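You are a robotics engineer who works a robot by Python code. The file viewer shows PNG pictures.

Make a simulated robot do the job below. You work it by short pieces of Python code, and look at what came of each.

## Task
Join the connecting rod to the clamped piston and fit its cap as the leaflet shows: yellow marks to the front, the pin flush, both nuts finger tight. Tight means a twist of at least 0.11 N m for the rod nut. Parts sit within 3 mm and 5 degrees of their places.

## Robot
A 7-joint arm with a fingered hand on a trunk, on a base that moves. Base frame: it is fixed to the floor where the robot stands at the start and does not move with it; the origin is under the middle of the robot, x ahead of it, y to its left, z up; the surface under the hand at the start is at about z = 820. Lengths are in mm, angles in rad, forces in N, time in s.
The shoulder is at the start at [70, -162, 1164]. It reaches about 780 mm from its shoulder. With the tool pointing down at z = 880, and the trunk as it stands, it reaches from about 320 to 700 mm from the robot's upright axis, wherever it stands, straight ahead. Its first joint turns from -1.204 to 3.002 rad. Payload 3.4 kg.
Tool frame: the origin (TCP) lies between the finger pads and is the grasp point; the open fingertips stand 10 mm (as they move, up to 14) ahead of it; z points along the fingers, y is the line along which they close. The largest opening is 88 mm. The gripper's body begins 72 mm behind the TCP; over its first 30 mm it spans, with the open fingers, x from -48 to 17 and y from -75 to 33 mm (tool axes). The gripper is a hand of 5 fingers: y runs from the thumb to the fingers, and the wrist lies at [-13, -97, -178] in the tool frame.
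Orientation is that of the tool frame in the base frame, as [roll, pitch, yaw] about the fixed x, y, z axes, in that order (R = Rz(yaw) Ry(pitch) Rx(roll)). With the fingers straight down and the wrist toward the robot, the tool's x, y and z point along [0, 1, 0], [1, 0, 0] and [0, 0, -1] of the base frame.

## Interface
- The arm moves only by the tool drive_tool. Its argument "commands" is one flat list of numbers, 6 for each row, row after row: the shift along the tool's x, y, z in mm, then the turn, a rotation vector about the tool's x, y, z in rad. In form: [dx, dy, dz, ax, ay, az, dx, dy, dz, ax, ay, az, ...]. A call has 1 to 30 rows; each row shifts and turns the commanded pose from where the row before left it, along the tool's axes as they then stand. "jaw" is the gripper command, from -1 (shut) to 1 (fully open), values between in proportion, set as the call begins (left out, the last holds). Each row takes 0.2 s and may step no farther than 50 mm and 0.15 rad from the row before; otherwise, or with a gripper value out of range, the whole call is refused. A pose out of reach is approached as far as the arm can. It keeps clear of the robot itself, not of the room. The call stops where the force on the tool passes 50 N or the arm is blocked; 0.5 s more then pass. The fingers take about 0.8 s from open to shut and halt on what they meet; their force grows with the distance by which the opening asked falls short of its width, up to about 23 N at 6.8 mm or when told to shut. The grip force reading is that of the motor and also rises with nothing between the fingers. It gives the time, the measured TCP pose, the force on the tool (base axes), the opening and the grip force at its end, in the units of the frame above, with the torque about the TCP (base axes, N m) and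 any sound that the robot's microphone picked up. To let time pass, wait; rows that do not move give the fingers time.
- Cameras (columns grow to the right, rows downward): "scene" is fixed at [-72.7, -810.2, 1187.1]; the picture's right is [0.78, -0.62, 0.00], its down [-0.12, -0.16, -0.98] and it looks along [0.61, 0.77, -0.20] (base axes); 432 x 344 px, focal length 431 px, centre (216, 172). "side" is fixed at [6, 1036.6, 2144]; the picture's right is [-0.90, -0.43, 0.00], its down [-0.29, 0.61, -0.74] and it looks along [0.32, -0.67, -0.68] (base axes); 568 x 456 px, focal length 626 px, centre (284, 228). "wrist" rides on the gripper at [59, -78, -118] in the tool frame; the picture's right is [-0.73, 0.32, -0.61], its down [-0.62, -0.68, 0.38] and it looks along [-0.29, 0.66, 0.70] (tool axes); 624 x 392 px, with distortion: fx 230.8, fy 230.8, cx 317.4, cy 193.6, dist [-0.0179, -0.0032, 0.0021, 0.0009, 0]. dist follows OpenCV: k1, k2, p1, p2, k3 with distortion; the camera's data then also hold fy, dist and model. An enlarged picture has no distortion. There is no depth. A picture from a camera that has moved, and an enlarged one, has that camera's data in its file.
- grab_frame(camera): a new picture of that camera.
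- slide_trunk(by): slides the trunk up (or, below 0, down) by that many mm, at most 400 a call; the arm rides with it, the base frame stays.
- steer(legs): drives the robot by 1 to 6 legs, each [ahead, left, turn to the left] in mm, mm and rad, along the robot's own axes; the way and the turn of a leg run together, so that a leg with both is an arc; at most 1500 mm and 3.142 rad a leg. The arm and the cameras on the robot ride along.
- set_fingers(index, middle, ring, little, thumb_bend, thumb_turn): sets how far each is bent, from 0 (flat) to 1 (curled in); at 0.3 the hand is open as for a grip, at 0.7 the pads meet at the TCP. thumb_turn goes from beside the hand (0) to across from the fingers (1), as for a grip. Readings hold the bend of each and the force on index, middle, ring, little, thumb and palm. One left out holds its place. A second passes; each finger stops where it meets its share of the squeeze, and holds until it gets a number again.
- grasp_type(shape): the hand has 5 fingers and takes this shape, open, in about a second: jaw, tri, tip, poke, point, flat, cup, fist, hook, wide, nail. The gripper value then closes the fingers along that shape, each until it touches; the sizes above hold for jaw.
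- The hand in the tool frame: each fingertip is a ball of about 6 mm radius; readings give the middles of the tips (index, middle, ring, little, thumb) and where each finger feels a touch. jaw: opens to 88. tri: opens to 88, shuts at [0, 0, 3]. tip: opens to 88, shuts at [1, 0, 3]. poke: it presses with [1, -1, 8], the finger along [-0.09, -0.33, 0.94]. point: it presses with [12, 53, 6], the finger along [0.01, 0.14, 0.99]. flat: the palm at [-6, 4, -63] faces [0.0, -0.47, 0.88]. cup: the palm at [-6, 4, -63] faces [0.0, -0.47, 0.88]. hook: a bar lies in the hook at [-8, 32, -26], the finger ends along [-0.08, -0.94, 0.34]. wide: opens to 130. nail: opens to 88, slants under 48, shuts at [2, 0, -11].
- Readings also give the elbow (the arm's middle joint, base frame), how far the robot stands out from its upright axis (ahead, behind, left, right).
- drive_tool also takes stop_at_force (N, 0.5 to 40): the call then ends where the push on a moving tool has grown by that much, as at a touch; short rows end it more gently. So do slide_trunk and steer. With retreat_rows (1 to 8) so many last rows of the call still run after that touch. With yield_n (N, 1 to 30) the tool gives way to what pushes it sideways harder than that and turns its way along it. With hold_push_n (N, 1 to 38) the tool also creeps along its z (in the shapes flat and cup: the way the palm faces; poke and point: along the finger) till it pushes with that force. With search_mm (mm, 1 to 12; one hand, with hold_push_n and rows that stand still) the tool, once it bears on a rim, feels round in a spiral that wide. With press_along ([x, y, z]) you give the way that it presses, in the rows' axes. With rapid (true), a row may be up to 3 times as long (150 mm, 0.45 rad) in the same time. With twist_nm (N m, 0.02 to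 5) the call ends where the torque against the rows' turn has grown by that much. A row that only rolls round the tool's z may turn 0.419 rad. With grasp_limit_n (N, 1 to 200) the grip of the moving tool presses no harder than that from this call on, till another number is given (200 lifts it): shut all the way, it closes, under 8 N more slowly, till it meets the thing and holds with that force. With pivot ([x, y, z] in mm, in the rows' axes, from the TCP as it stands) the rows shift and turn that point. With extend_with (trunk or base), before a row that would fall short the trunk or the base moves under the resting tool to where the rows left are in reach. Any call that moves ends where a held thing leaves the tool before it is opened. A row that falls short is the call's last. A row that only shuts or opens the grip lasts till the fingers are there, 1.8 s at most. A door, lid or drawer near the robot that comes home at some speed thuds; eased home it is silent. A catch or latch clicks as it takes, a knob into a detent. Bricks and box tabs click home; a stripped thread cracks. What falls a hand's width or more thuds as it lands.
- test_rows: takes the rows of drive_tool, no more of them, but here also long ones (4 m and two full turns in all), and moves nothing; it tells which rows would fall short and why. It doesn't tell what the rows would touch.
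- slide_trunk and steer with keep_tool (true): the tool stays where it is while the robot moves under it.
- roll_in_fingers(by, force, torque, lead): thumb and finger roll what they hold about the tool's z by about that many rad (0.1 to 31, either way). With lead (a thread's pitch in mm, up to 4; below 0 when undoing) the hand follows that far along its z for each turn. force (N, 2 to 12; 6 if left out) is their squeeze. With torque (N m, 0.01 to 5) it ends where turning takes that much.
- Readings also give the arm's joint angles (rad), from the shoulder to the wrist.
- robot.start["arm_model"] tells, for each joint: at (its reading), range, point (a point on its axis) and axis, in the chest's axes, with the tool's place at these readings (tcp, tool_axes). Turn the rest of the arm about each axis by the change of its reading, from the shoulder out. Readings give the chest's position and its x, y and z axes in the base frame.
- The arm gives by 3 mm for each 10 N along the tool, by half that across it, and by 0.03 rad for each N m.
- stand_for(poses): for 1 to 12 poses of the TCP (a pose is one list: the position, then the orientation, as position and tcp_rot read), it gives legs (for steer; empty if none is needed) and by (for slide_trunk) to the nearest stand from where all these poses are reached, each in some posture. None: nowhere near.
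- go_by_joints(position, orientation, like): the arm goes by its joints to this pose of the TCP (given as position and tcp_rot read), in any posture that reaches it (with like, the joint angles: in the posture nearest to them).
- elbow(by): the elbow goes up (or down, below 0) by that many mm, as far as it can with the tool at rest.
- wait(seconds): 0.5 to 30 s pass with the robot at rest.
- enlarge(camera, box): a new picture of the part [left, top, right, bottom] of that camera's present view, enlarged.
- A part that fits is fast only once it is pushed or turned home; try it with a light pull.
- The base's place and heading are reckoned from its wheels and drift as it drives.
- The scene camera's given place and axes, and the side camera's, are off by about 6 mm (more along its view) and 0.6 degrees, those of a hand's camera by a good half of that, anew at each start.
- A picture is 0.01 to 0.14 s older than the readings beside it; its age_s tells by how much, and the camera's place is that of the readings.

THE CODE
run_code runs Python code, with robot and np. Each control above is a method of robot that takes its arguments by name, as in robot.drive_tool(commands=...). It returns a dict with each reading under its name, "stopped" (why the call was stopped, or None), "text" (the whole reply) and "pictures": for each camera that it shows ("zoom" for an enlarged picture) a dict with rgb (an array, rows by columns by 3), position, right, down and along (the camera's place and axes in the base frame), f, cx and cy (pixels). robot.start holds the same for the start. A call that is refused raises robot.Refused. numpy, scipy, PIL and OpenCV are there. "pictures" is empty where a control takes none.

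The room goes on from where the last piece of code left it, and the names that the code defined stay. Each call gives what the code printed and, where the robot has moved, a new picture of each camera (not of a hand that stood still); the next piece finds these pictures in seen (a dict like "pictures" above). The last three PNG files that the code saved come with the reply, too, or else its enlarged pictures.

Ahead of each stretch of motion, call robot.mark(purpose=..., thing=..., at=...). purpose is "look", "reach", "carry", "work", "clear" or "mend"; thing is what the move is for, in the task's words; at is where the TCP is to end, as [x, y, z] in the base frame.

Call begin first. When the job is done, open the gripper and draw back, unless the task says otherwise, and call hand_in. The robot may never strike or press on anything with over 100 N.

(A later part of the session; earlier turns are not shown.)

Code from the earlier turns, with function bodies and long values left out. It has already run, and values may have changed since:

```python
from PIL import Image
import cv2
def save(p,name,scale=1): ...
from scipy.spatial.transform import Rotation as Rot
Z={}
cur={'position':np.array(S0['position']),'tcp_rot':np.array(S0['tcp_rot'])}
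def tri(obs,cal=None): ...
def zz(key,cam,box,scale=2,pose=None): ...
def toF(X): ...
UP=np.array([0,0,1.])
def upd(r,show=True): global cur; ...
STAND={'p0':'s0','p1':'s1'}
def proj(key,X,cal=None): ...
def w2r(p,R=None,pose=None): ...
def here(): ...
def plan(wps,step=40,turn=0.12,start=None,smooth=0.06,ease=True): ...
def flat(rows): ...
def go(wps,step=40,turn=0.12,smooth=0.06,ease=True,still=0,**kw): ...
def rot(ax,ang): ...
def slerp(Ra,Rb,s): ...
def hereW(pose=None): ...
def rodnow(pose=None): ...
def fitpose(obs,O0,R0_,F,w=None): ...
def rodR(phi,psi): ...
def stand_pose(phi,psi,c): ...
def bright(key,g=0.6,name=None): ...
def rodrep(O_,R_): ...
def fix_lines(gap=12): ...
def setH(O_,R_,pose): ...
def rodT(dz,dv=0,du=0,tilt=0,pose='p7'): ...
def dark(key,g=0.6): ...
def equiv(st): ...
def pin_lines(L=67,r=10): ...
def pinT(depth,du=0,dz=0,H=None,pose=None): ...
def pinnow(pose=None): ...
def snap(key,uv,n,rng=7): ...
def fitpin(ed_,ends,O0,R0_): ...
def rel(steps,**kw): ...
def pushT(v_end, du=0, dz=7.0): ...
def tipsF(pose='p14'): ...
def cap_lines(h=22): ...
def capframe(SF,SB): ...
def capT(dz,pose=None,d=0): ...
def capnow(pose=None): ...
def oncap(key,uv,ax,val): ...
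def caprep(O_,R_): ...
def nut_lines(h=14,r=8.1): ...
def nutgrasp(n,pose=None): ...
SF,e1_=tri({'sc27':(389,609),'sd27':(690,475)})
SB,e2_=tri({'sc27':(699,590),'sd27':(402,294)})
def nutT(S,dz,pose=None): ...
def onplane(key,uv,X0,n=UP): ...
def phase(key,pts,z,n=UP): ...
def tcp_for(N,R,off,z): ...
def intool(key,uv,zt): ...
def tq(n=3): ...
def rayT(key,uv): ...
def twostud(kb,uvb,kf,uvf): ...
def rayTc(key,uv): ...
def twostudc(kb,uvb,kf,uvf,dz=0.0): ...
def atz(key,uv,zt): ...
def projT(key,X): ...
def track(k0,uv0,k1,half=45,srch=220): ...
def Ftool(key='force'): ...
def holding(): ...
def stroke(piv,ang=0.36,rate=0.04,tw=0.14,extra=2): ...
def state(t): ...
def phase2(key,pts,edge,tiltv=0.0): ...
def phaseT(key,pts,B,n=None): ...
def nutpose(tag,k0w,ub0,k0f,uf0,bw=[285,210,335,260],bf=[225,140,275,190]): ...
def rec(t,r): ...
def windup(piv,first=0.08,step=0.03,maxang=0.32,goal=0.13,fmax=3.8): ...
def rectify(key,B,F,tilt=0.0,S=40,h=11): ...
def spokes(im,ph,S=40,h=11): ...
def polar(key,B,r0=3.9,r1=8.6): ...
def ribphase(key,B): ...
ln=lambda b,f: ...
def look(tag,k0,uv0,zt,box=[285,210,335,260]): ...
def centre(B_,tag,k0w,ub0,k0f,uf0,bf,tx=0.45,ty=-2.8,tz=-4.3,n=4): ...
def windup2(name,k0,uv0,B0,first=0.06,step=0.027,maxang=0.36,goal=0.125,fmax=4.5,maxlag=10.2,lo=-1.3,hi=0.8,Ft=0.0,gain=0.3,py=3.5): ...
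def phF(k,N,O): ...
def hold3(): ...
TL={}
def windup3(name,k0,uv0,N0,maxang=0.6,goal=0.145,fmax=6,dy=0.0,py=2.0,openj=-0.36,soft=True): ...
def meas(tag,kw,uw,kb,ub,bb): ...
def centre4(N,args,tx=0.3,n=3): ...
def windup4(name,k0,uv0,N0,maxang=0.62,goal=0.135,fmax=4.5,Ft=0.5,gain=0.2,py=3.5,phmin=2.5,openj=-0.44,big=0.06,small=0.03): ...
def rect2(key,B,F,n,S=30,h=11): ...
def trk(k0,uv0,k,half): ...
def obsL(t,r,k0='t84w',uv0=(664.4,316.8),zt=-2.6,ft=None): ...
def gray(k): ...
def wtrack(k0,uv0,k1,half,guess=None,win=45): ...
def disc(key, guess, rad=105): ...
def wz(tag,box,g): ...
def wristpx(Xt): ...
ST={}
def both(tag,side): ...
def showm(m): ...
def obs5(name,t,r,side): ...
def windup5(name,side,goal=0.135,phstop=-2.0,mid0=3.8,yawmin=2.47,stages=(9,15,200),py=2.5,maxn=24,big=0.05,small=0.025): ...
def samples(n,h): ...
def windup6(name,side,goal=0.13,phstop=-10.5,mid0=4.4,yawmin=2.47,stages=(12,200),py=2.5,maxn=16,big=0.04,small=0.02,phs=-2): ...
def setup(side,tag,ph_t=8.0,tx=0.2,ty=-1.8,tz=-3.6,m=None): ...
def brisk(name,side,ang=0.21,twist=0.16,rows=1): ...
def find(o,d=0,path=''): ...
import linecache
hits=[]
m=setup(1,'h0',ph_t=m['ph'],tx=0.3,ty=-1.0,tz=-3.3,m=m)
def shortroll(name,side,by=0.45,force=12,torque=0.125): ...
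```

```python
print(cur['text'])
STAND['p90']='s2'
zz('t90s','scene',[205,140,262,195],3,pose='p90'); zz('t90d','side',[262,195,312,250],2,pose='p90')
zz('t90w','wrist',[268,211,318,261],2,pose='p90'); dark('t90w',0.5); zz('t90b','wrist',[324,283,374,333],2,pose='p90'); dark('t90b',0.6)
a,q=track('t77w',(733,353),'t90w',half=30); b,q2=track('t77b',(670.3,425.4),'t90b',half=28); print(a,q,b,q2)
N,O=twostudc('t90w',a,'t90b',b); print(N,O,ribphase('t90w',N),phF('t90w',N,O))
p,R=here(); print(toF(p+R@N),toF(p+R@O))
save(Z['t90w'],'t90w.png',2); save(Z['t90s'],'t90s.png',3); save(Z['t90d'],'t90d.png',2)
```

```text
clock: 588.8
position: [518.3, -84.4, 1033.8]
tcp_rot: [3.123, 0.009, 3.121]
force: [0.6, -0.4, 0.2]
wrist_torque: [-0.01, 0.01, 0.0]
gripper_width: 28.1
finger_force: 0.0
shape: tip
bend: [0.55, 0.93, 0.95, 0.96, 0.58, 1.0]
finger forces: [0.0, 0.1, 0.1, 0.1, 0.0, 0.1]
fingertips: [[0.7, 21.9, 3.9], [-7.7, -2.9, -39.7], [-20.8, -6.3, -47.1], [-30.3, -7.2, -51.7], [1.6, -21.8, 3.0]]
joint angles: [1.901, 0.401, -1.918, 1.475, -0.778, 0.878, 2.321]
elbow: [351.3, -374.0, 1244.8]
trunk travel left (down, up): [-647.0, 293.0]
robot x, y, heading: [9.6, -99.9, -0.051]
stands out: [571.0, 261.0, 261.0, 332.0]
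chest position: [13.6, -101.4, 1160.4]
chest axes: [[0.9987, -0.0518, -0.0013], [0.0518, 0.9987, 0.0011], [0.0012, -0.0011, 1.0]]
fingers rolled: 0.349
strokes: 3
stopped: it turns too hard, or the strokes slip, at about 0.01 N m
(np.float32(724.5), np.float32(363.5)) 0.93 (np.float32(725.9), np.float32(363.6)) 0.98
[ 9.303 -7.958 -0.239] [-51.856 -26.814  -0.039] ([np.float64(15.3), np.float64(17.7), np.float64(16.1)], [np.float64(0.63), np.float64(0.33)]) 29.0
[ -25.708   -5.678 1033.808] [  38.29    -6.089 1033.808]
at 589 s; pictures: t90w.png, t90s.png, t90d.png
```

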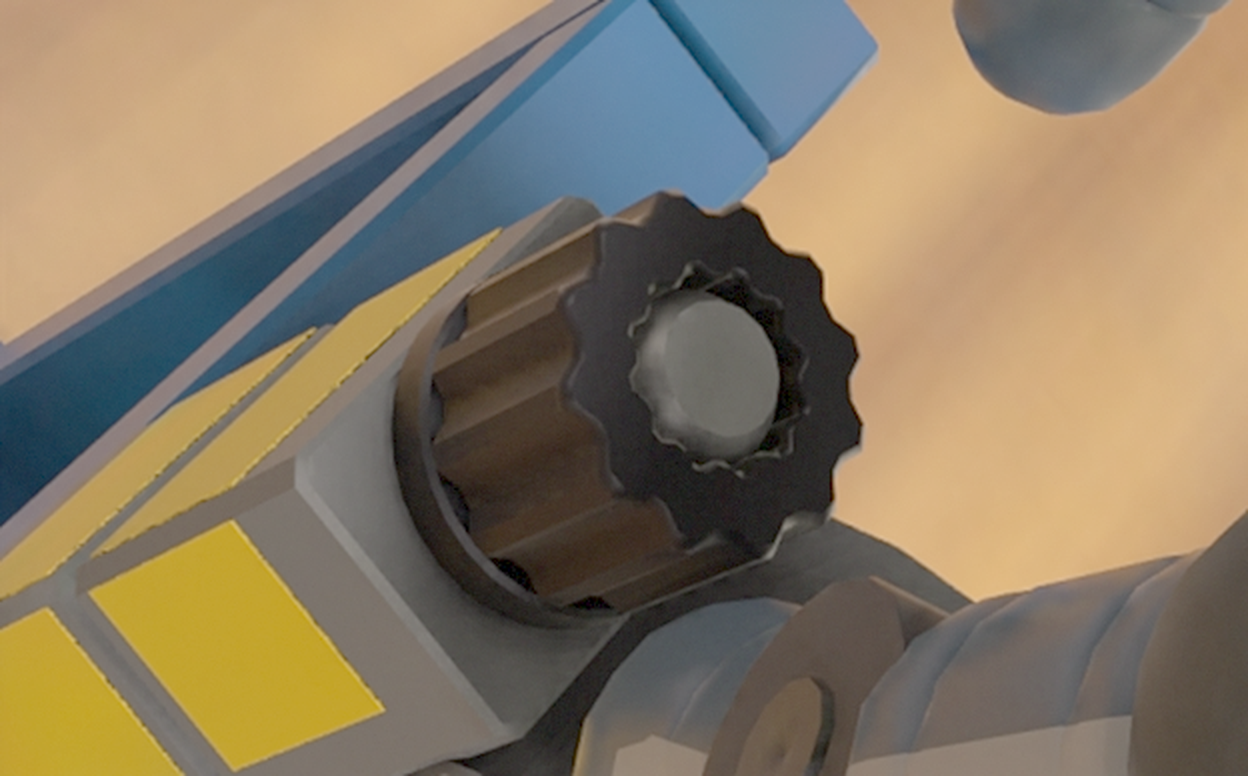

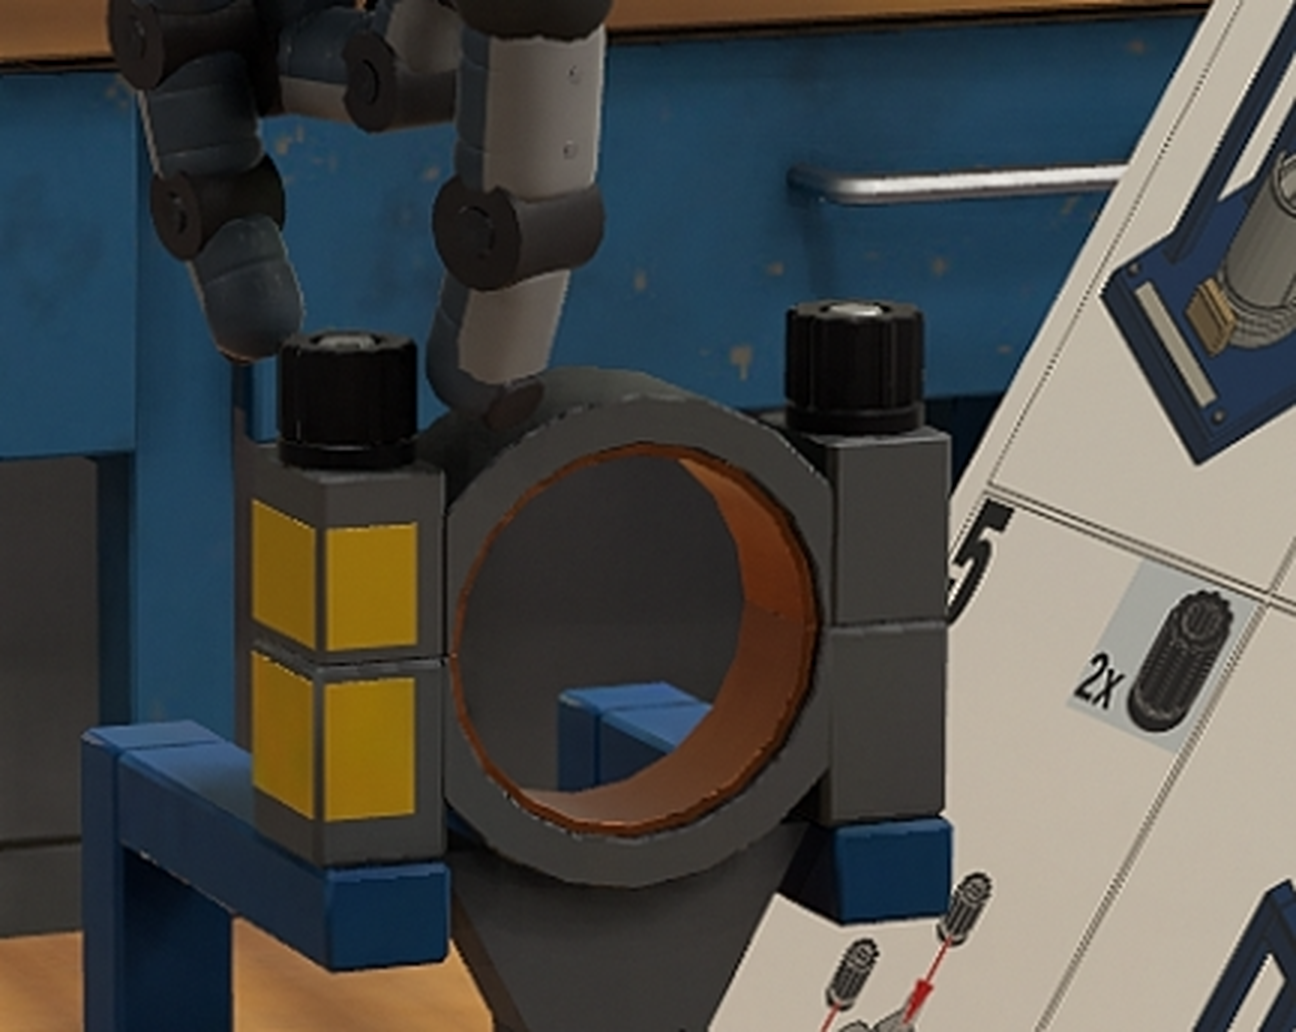

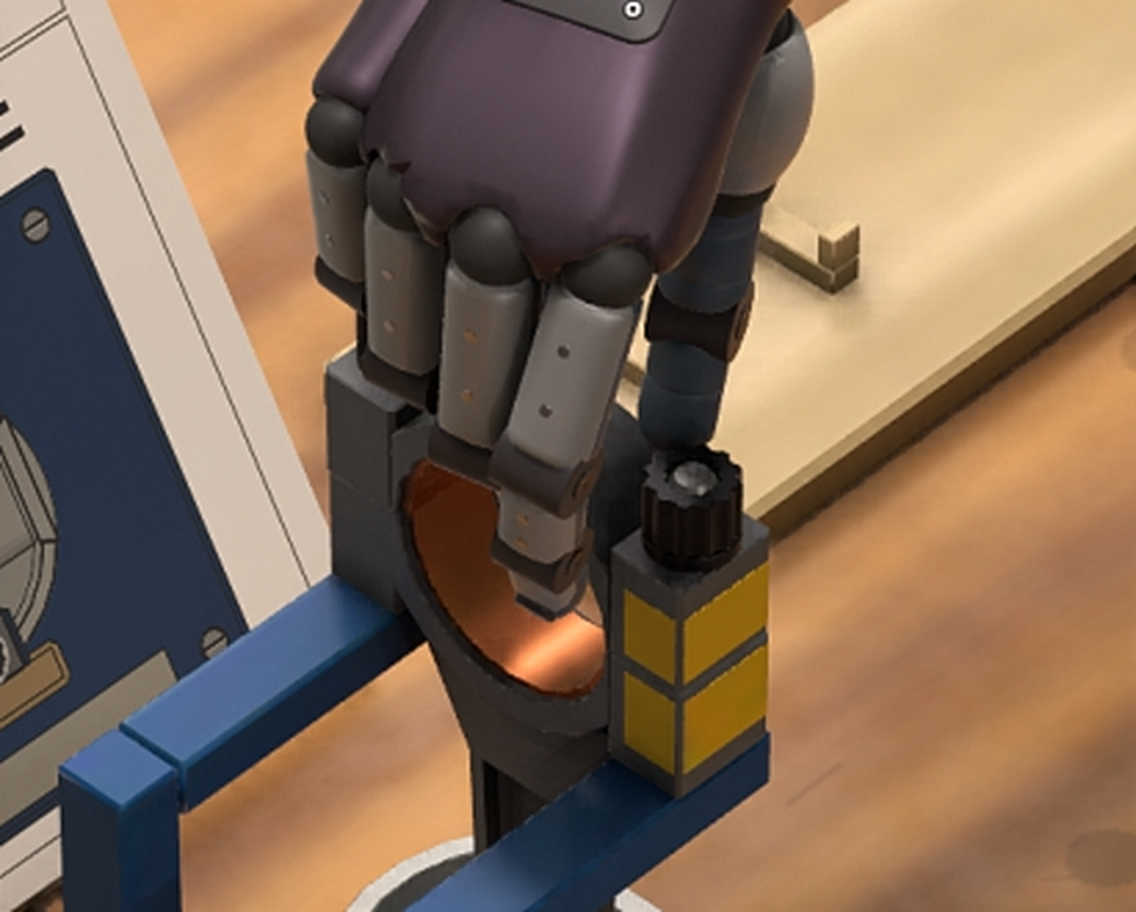

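```python
p,R=here(); NF=p+R@N; NB=p+R@O; NF[2]=NB[2]=1033.0; print(NF,NB, w2r(SF), w2r(SB))
BALL=np.array([0.2,-1.5,2.4])
def Rtilt(yaw,th): return Rot.from_euler('xyz',[np.pi,0,yaw]).as_matrix()@Rot.from_euler('y',-th).as_matrix()
def ptilt(Nw,yaw,th,depth=5.8):
    R=Rtilt(yaw,th); return Nw-UP*depth-R@BALL,R
def yawrows(R,ang,n):
    ax=R.T@(-UP); return [np.r_[0,0,0,ax*ang/n] for _ in range(n)]
for th in np.radians([45,55,62]):
    pg,Rg=ptilt(NF,3.0,th)
    wps=[(p+UP*16,R),(pg-Rg[:,2]*16+UP*10,Rg),(pg,Rg)]
    rows,path=plan(wps,30,0.12,smooth=0.04)
    pb,Rb=ptilt(NB,3.05,th)
    t=robot.test_rows(commands=flat(np.r_[rows,yawrows(Rg,0.45,3)]))['text']; print(round(np.degrees(th)),len(rows),t[:600])
    wps2=wps+[(pg+UP*22,Rg),(pb+UP*22,Rb),(pb,Rb)]
    rows,path=plan(wps2,45,0.14,smooth=0.02,ease=False)
    t=robot.test_rows(commands=flat(np.r_[rows,yawrows(Rb,0.45,3)]))['text']; print('  back',len(rows),t[:300])
```

```text
[ 508.835  -92.168 1033.   ] [ 569.595 -112.272 1033.   ] [ 507.695  -91.779 1032.545] [ 568.651 -111.446 1032.513]
45 10 every row is in reach
fingertips at the last pose, as now bent (base frame): [[523.0, -74.0, 1025.0], [487.0, -80.0, 1062.0], [489.0, -85.0, 1076.0], [491.0, -88.0, 1087.0], [497.0, -110.0, 1025.0]]
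  back 9 every row is in reach
fingertips at the last pose, as now bent (base frame): [[582.0, -94.0, 1025.0], [547.0, -102.0, 1062.0], [549.0, -106.0, 1076.0], [552.0, -109.0, 1087.0], [558.0, -130.0, 1026.0]]
55 12 every row is in reach
fingertips at the last pose, as now bent (base frame): [[522.0, -74.0, 1025.0], [482.0, -77.0, 1057.0], [482.0, -80.0, 1072.0], [483.0, -82.0, 1083.0], [497.0, -109.0, 1025.0]]
  back 11 every row is in reach
fingertips at the last pose, as now bent (base frame): [[582.0, -94.0, 1026.0], [542.0, -99.0, 1057.0], [542.0, -102.0, 1072.0], [543.0, -104.0, 1083.0], [558.0, -131.0, 1026.0]]
62 13 every row is in reach
fingertips at the last pose, as now bent (base frame): [[523.0, -74.0, 1026.0], [479.0, -75.0, 1053.0], [478.0, -77.0, 1068.0], [477.0, -78.0, 1079.0], [497.0, -110.0, 1025.0]]
  back 11 every row is in reach
fingertips at the last pose, as now bent (base frame): [[582.0, -94.0, 1026.0], [539.0, -97.0, 1053.0], [537.0, -99.0, 1068.0], [537.0, -100.0, 1079.0], [558.0, -131.0, 1026.0]]
at 589 s; pictures: scene, wrist, side
```

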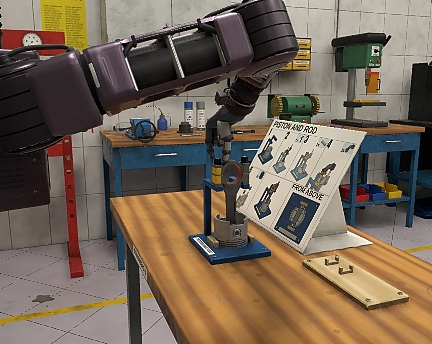

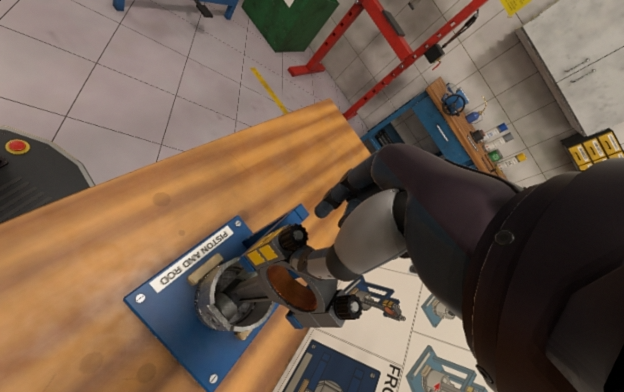

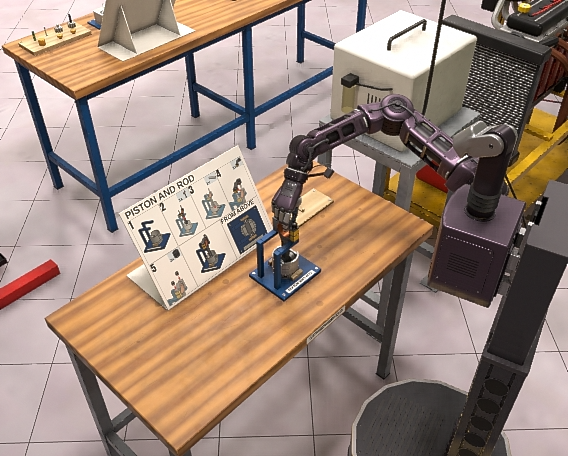

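```python
TH55=np.radians(55)
NF=(NF+w2r(SF))/2; NF[2]=1032.7
pg,Rg=ptilt(NF,3.0,TH55)
p,R=here()
robot.mark(purpose='reach',thing='second rod nut',at=[float(x) for x in pg])
wps=[(p+UP*17,R),(pg-Rg[:,2]*10+UP*16,Rg),(pg+UP*5,Rg)]
go(wps,20,0.11,smooth=0.04,jaw=-0.40); print(cur['fingertips'],cur['finger forces'],cur['elbow'])
STAND['p91']='s2'
zz('t91s','scene',[195,138,235,172],3,pose='p91'); zz('t91d','side',[277,205,309,232],2,pose='p91'); zz('t91w','wrist',[275,200,345,270],2,pose='p91'); dark('t91w',0.6); save(Z['t91w'],'t91w.png',2)
```

```text
{'stopped': None, 'clock': 593.1, 'position': [507.4, -90.6, 1032.7], 'tcp_rot': [-3.134, 0.962, 3.004], 'force': [0.2, -0.1, -0.5], 'wrist_torque': [0.02, 0.01, -0.02], 'gripper_width': 24.0, 'finger_force': 0.1}
err [ 0.8 -0.4 -0.7] [-5. -1. -2.] q [2.264, 0.257, -2.428, 2.253, 0.124, -0.794, 1.152]
[[-0.3, 19.1, 4.8], [-7.7, -2.9, -39.7], [-20.8, -6.3, -47.1], [-30.3, -7.2, -51.7], [1.4, -20.4, 3.2]] [0.1, 0.0, 0.1, 0.1, 0.1, 0.0] [317.2, -338.4, 1337.1]
at 593 s; pictures: scene, wrist, side, t91s.png, t91d.png, t91w.png
```

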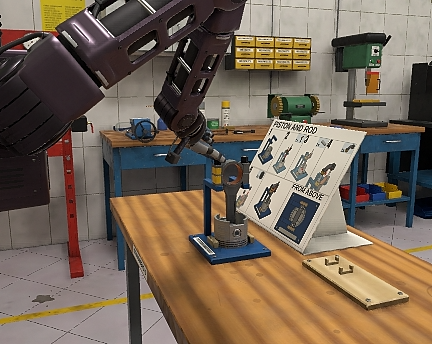

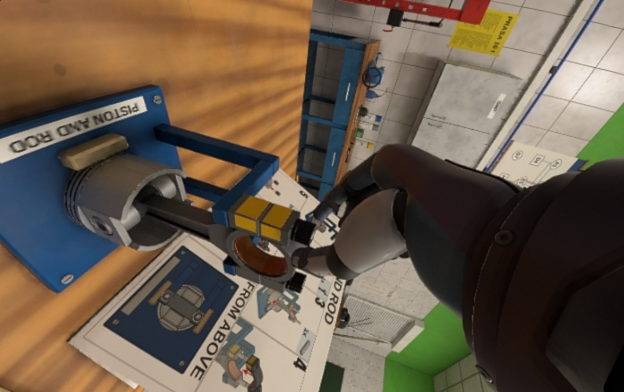

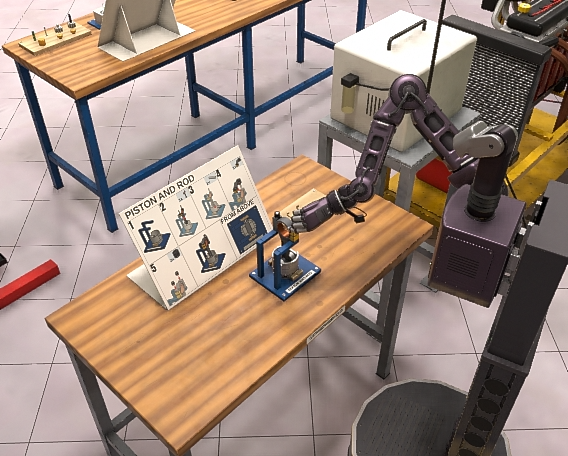

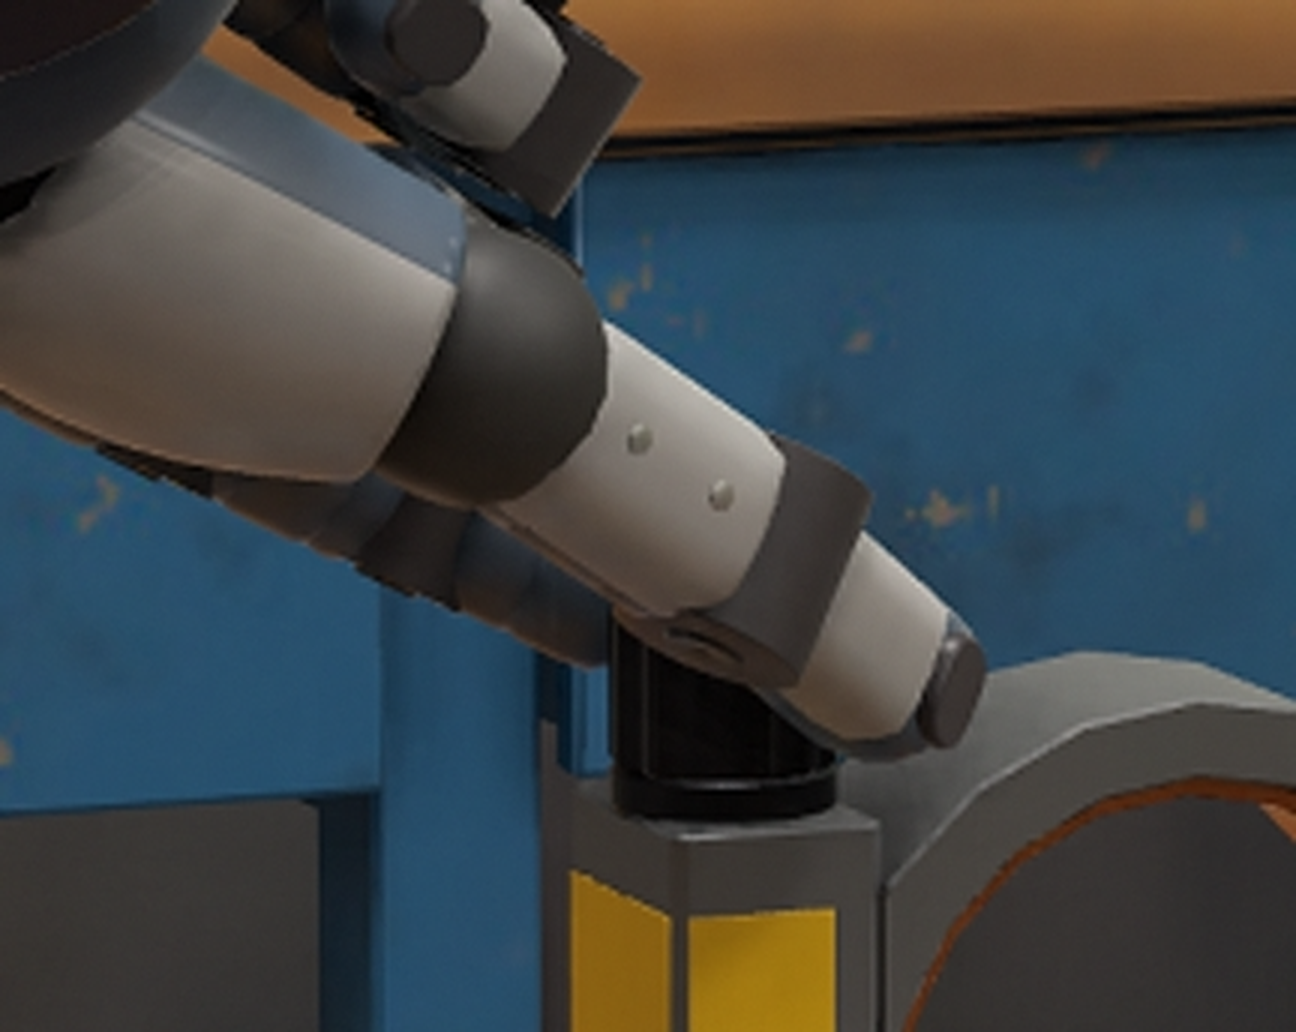

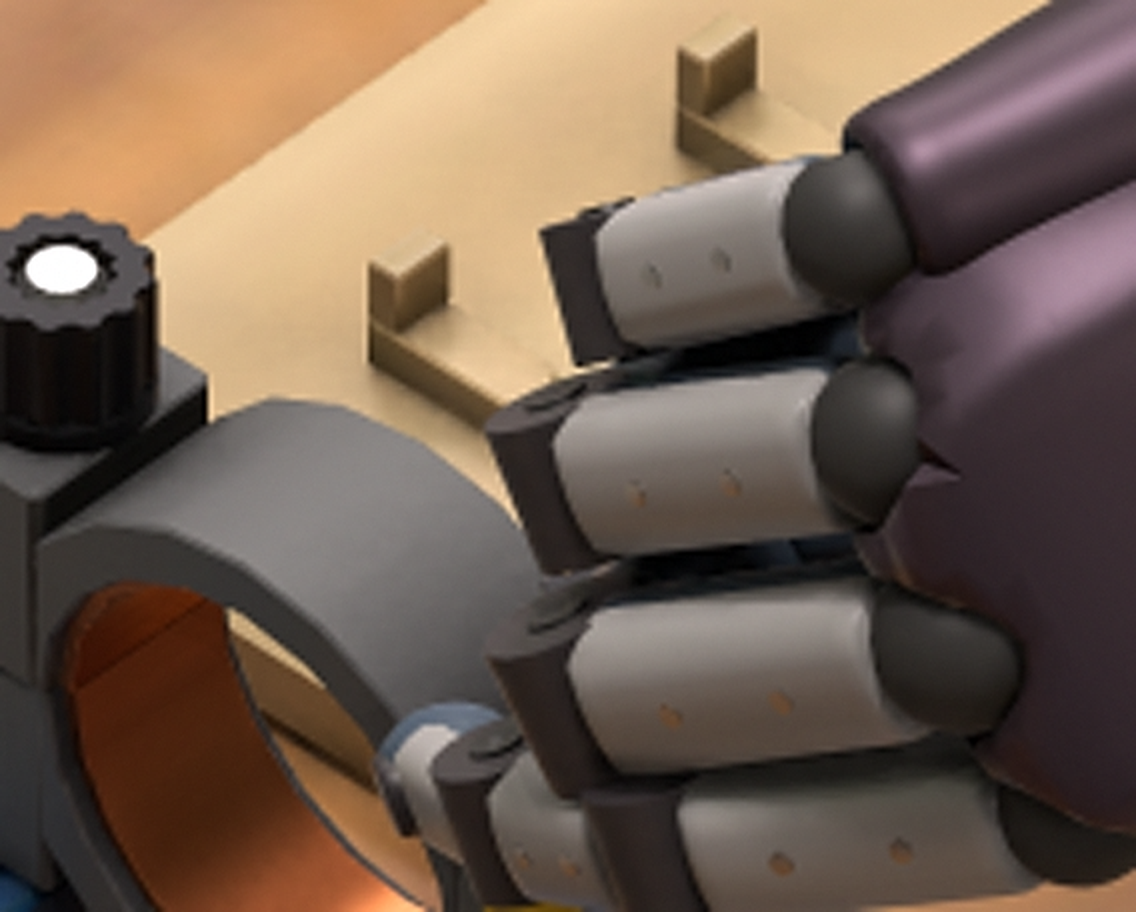

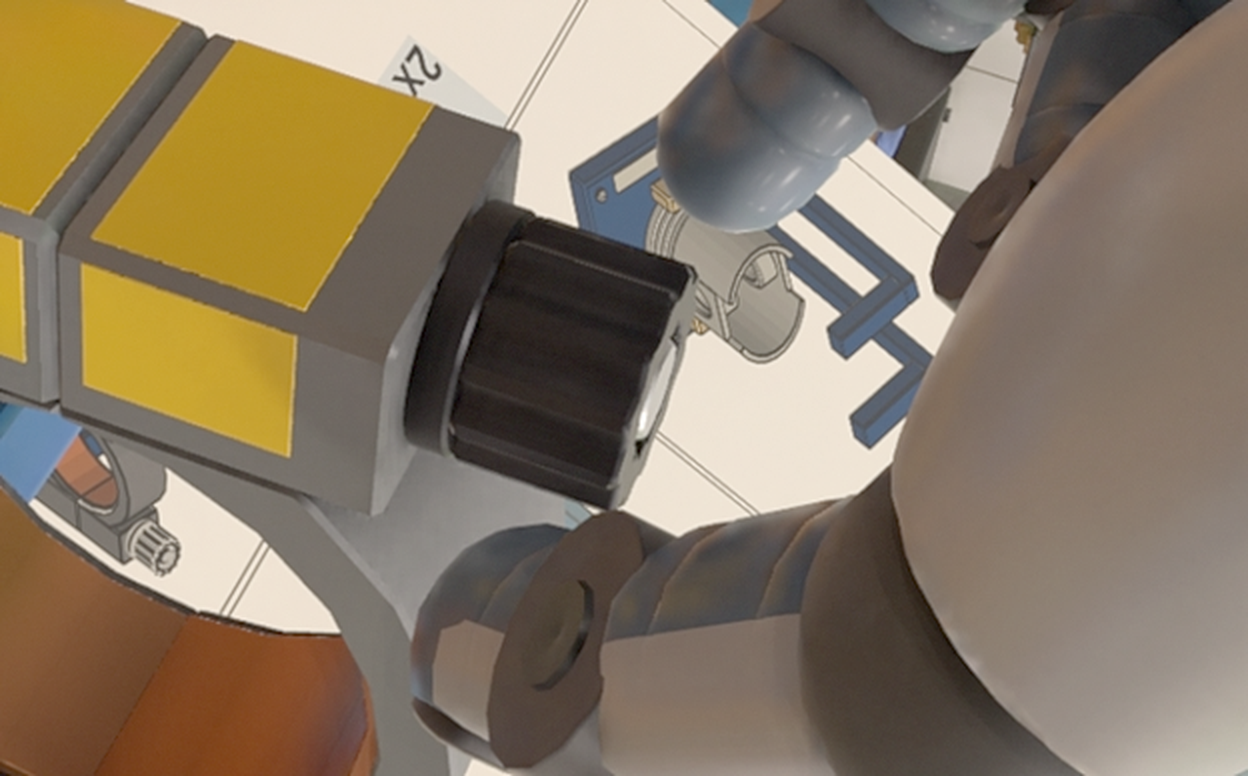

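```python
p,R=here(); up_t=R.T@UP; fwd_t=np.cross([0,1,0],up_t); fwd_t*=np.sign(fwd_t[2]); print('up',up_t.round(3),'fwd',fwd_t.round(3))
C,d=rayTc('t91w',(656,386))
for y in (-3,-2,-1,0):
    X=C+d*(y-C[1])/d[1]; print('y',y,'stud tip',X.round(2),'fwd rel ball %.2f'%((X-BALL)@fwd_t),'up rel ball %.2f'%((X-BALL)@up_t))
X=R.T@(NF-p); print('by readings',X.round(2),(X-BALL)@fwd_t,(X-BALL)@up_t)
# thumb ball by two views
Tb,e=tri({'t91s':(885,675),'t91w':(497,618)}); print('thumb ball',(R.T@(w2r(Tb,pose='p91')-p)).round(1),e)
St,e=tri({'t91s':proj('t91s',SF)*[0,1]+[725,0],'t91w':(656,386)}); print('stud',(R.T@(w2r(St,pose='p91')-p)).round(1),e, toF(St))
for nm,t_ in (('i',cur['fingertips'][0]),('t',cur['fingertips'][4])): print(nm,projT('t91w',np.array(t_,float)).round(0), proj('t91s',p+R@np.array(t_)).round(0))
```

```text
up [-0.82  -0.004 -0.572] fwd [-0.572  0.     0.82 ]
y -3 stud tip [ 1.04 -3.   -1.63] fwd rel ball -3.79 up rel ball 1.62
y -2 stud tip [ 0.29 -2.   -0.16] fwd rel ball -2.16 up rel ball 1.39
y -1 stud tip [-0.45 -1.    1.31] fwd rel ball -0.53 up rel ball 1.16
y 0 stud tip [-1.19  0.    2.77] fwd rel ball 1.10 up rel ball 0.92
by readings [-0.6  -1.24  0.87] -0.8018274155334586 1.5300278564749545
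thumb ball [  0.8 -18.    5.1] [0.625 0.625]
stud [-0.1 -1.5  0.4] [0.012 0.012] [ -27.548   -5.555 1032.575]
i [[720. 165.]] [635. 599.]
t [[504. 642.]] [891. 684.]
at 593 s; pictures: none, as the robot has not moved
```

```python
d=-up_t*4.2-fwd_t*0.8
upd(robot.drive_tool(commands=flat(np.array([np.r_[d*0.6,0,0,0],np.r_[d*0.4,0,0,0]]))))
STAND['p92']='s2'
zz('t92s','scene',[195,138,235,172],3,pose='p92'); wz('t92w',[285,210,335,260],0.45); save(Z['t92w'],'t92w.png',2)
Z['t92w']['pose']='p92'
p,R=here(); X=R.T@(NF-p); print('by readings',X.round(2),(X-BALL)@fwd_t,(X-BALL)@up_t, cur['fingertips'])
```

```text
{'stopped': None, 'clock': 593.8, 'position': [505.6, -89.4, 1027.5], 'tcp_rot': [-3.134, 0.962, 3.004], 'force': [-0.6, 1.1, 0.1], 'wrist_torque': [0.05, 0.01, 0.01], 'gripper_width': 24.0, 'finger_force': 0.0}
by readings [-5.98 -2.19 -0.5 ] 1.1515612583280939 6.730027856475 [[-0.3, 19.1, 4.8], [-7.7, -2.9, -39.7], [-20.8, -6.3, -47.1], [-30.3, -7.2, -51.7], [1.4, -20.4, 3.2]]
at 594 s; pictures: scene, wrist, side, t92s.png, t92w.png
```

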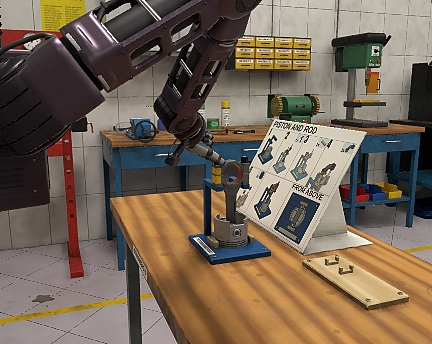

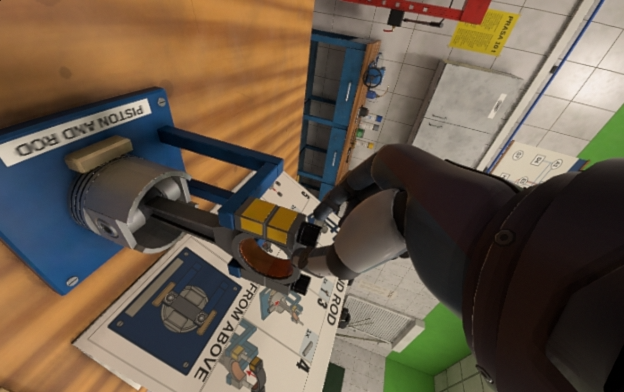

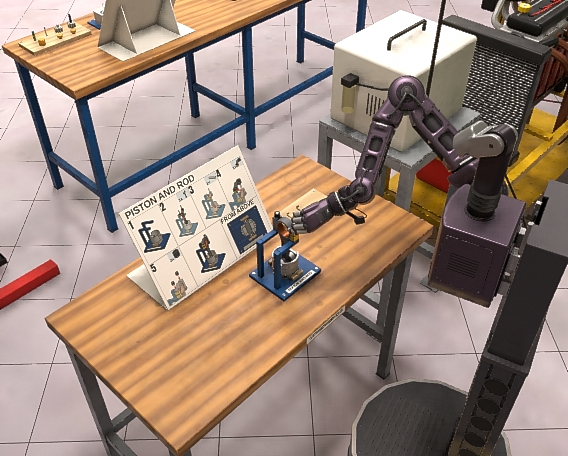

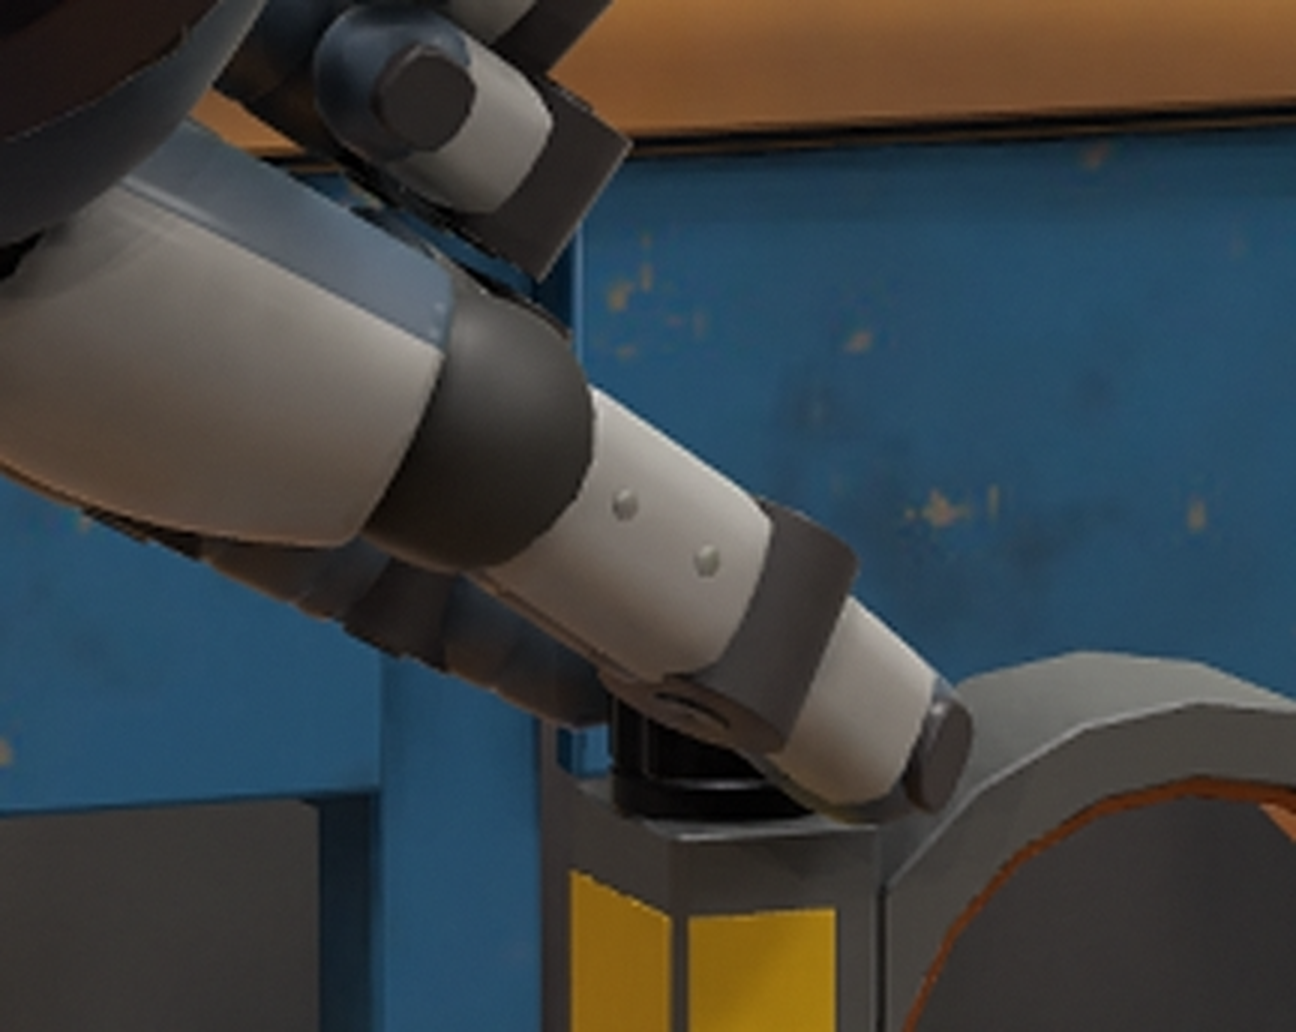

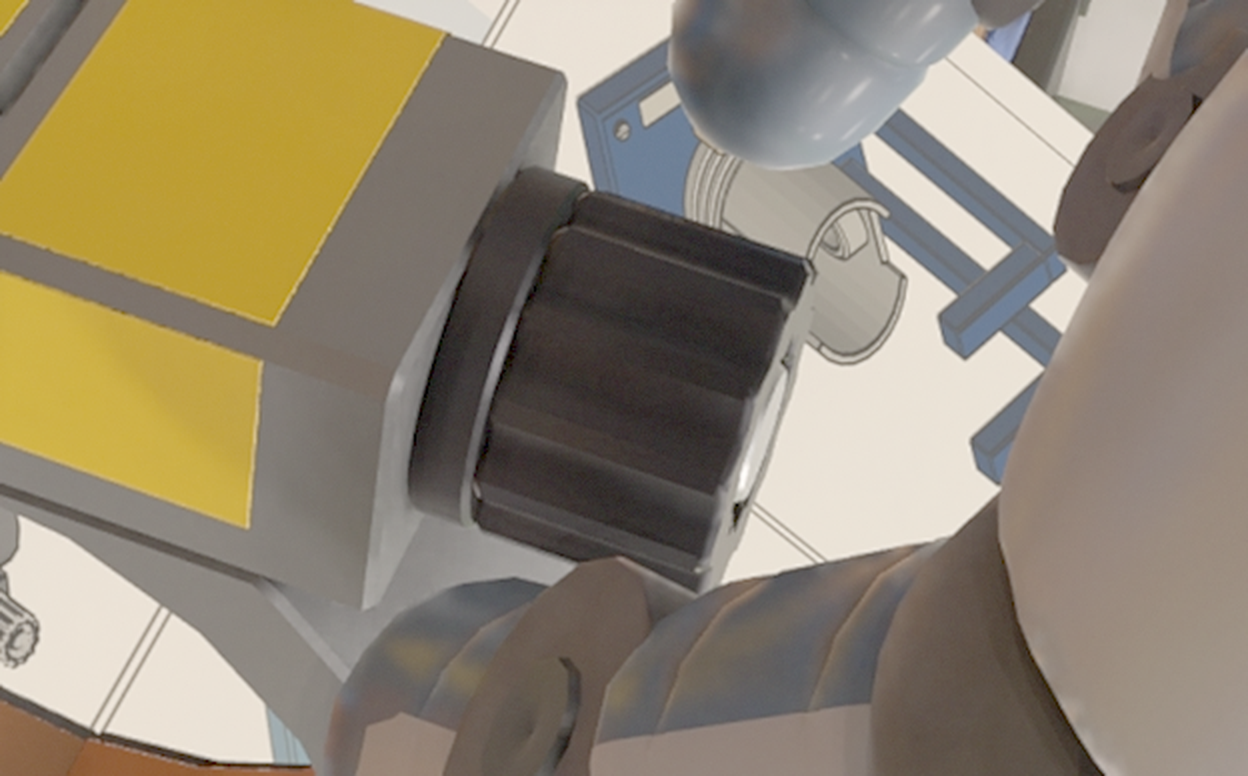

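```python
X1=np.array([-0.1,-1.5,0.4]); rs=np.array(Z['t92s']['right']); rs_t=R.T@rs
def onray(key,uv,vec,val):
    C,d=rayTc(key,uv); return C+d*(val-C@vec)/(d@vec)
a0=track('t91s',(720,494),'t92s',half=14)[0]; print(a0); sh=(np.array(a0)-(720,494))/13.9/1.02
X2=onray('t92w',(763,437),rs_t,X1@rs_t-sh[0]); print(sh,X2.round(2),'fwd %.2f up %.2f'%((X2-BALL)@fwd_t,(X2-BALL)@up_t))
for y in (-3,-2,-1): X=onray('t92w',(763,437),np.array([0,1,0.]),y); print(y,'fwd %.2f up %.2f'%((X-BALL)@fwd_t,(X-BALL)@up_t))
```

```text
(np.float32(706.0), np.float32(559.4))
[-0.987  4.613] [-4.07 -2.51 -1.68] fwd -0.90 up 5.84
-3 fwd -1.72 up 5.93
-2 fwd -0.07 up 5.75
-1 fwd 1.59 up 5.57
at 594 s; pictures: none, as the robot has not moved
```

```python
EY=np.array([0,1,0.])
TT=dict(k='t92w',uv=(480,340),stud=(763,437))
def obs7(name,t,r):
    if r is not None: upd(r,show=False)
    H=TL.setdefault(name,[]); tag='%s_%d'%(name,len(H)); f=cur['finger forces']; tp=cur['fingertips']; R=here()[1]
    up_t=R.T@UP; fwd_t=np.cross(EY,up_t); fwd_t*=np.sign(fwd_t[2])
    wz(tag,[285,210,335,260],0.45)
    uv,q=wtrack(TT['k'],TT['uv'],tag,55,win=70); us=np.array(TT['stud'])+np.array(uv)-TT['uv']
    th,q1=wtrack('B_0',(618,610),tag,42,win=50); ix,q2=wtrack('B_0',(800,130),tag,36,win=50)
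    T_=atz(tag,th,-11); I_=atz(tag,ix,-8); sep=I_[1]-T_[1]
    yn=(T_[1]+I_[1])/2+np.interp(sep,[27.2,30],[2.9,3.4]); X=onray(tag,us,EY,yn); F=np.array(cur['force'])
    m=dict(t=t,tag=tag,fwd=(X-BALL)@fwd_t,up=(X-BALL)@up_t,X=X,Tz=cur['wrist_torque'][2],F=np.array([F@(R@fwd_t),F@R[:,1],F[2]]).round(1),ff=(f[0],f[4]),us=us,cur=dict(cur),yaw=cur['tcp_rot'][2]%(2*np.pi)); H.append(m)
    print('%-6s t%.1f yaw %.3f Tz %5.2f F(fwd,y,up) %s ff %.1f %.1f y %.1f fwd %.2f up %.1f I %s T %s q %.2f %.2f %.2f'%(t,cur['clock'],m['yaw'],m['Tz'],m['F'],f[0],f[4],yn,m['fwd'],m['up'],I_[:2].round(1),T_[:2].round(1),q,q1,q2),tp[0],tp[4],cur['stopped'] or '')
    return m
robot.mark(purpose='work',thing='second rod nut',at=[float(x) for x in here()[0]])
TL['I']=[]
h=obs7('I','g7',robot.drive_tool(commands=[0,0,0,0,0,0]*3,jaw=-1,grasp_limit_n=7))
print(cur.get('touch'),cur.get('mean force'))
save(Z[h['tag']],'w.png',2); zz('t93s','scene',[195,138,235,172],3)
```

```text
g7     t595.5 yaw 3.001 Tz -0.02 F(fwd,y,up) [ 0.3 -2.3  0.2] ff 6.1 8.0 y -1.5 fwd -1.05 up 5.6 I [2.5 9.9] T [  5.3 -19.5] q 0.95 0.74 0.85 [1.2, 10.1, 2.9] [0.5, -14.0, 3.6] 
[[1.4, 6.8, 3.4], None, None, None, [0.0, -9.9, 3.0]] [0.11, -0.88, -0.03]
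at 596 s; pictures: scene, wrist, side, w.png, t93s.png
```

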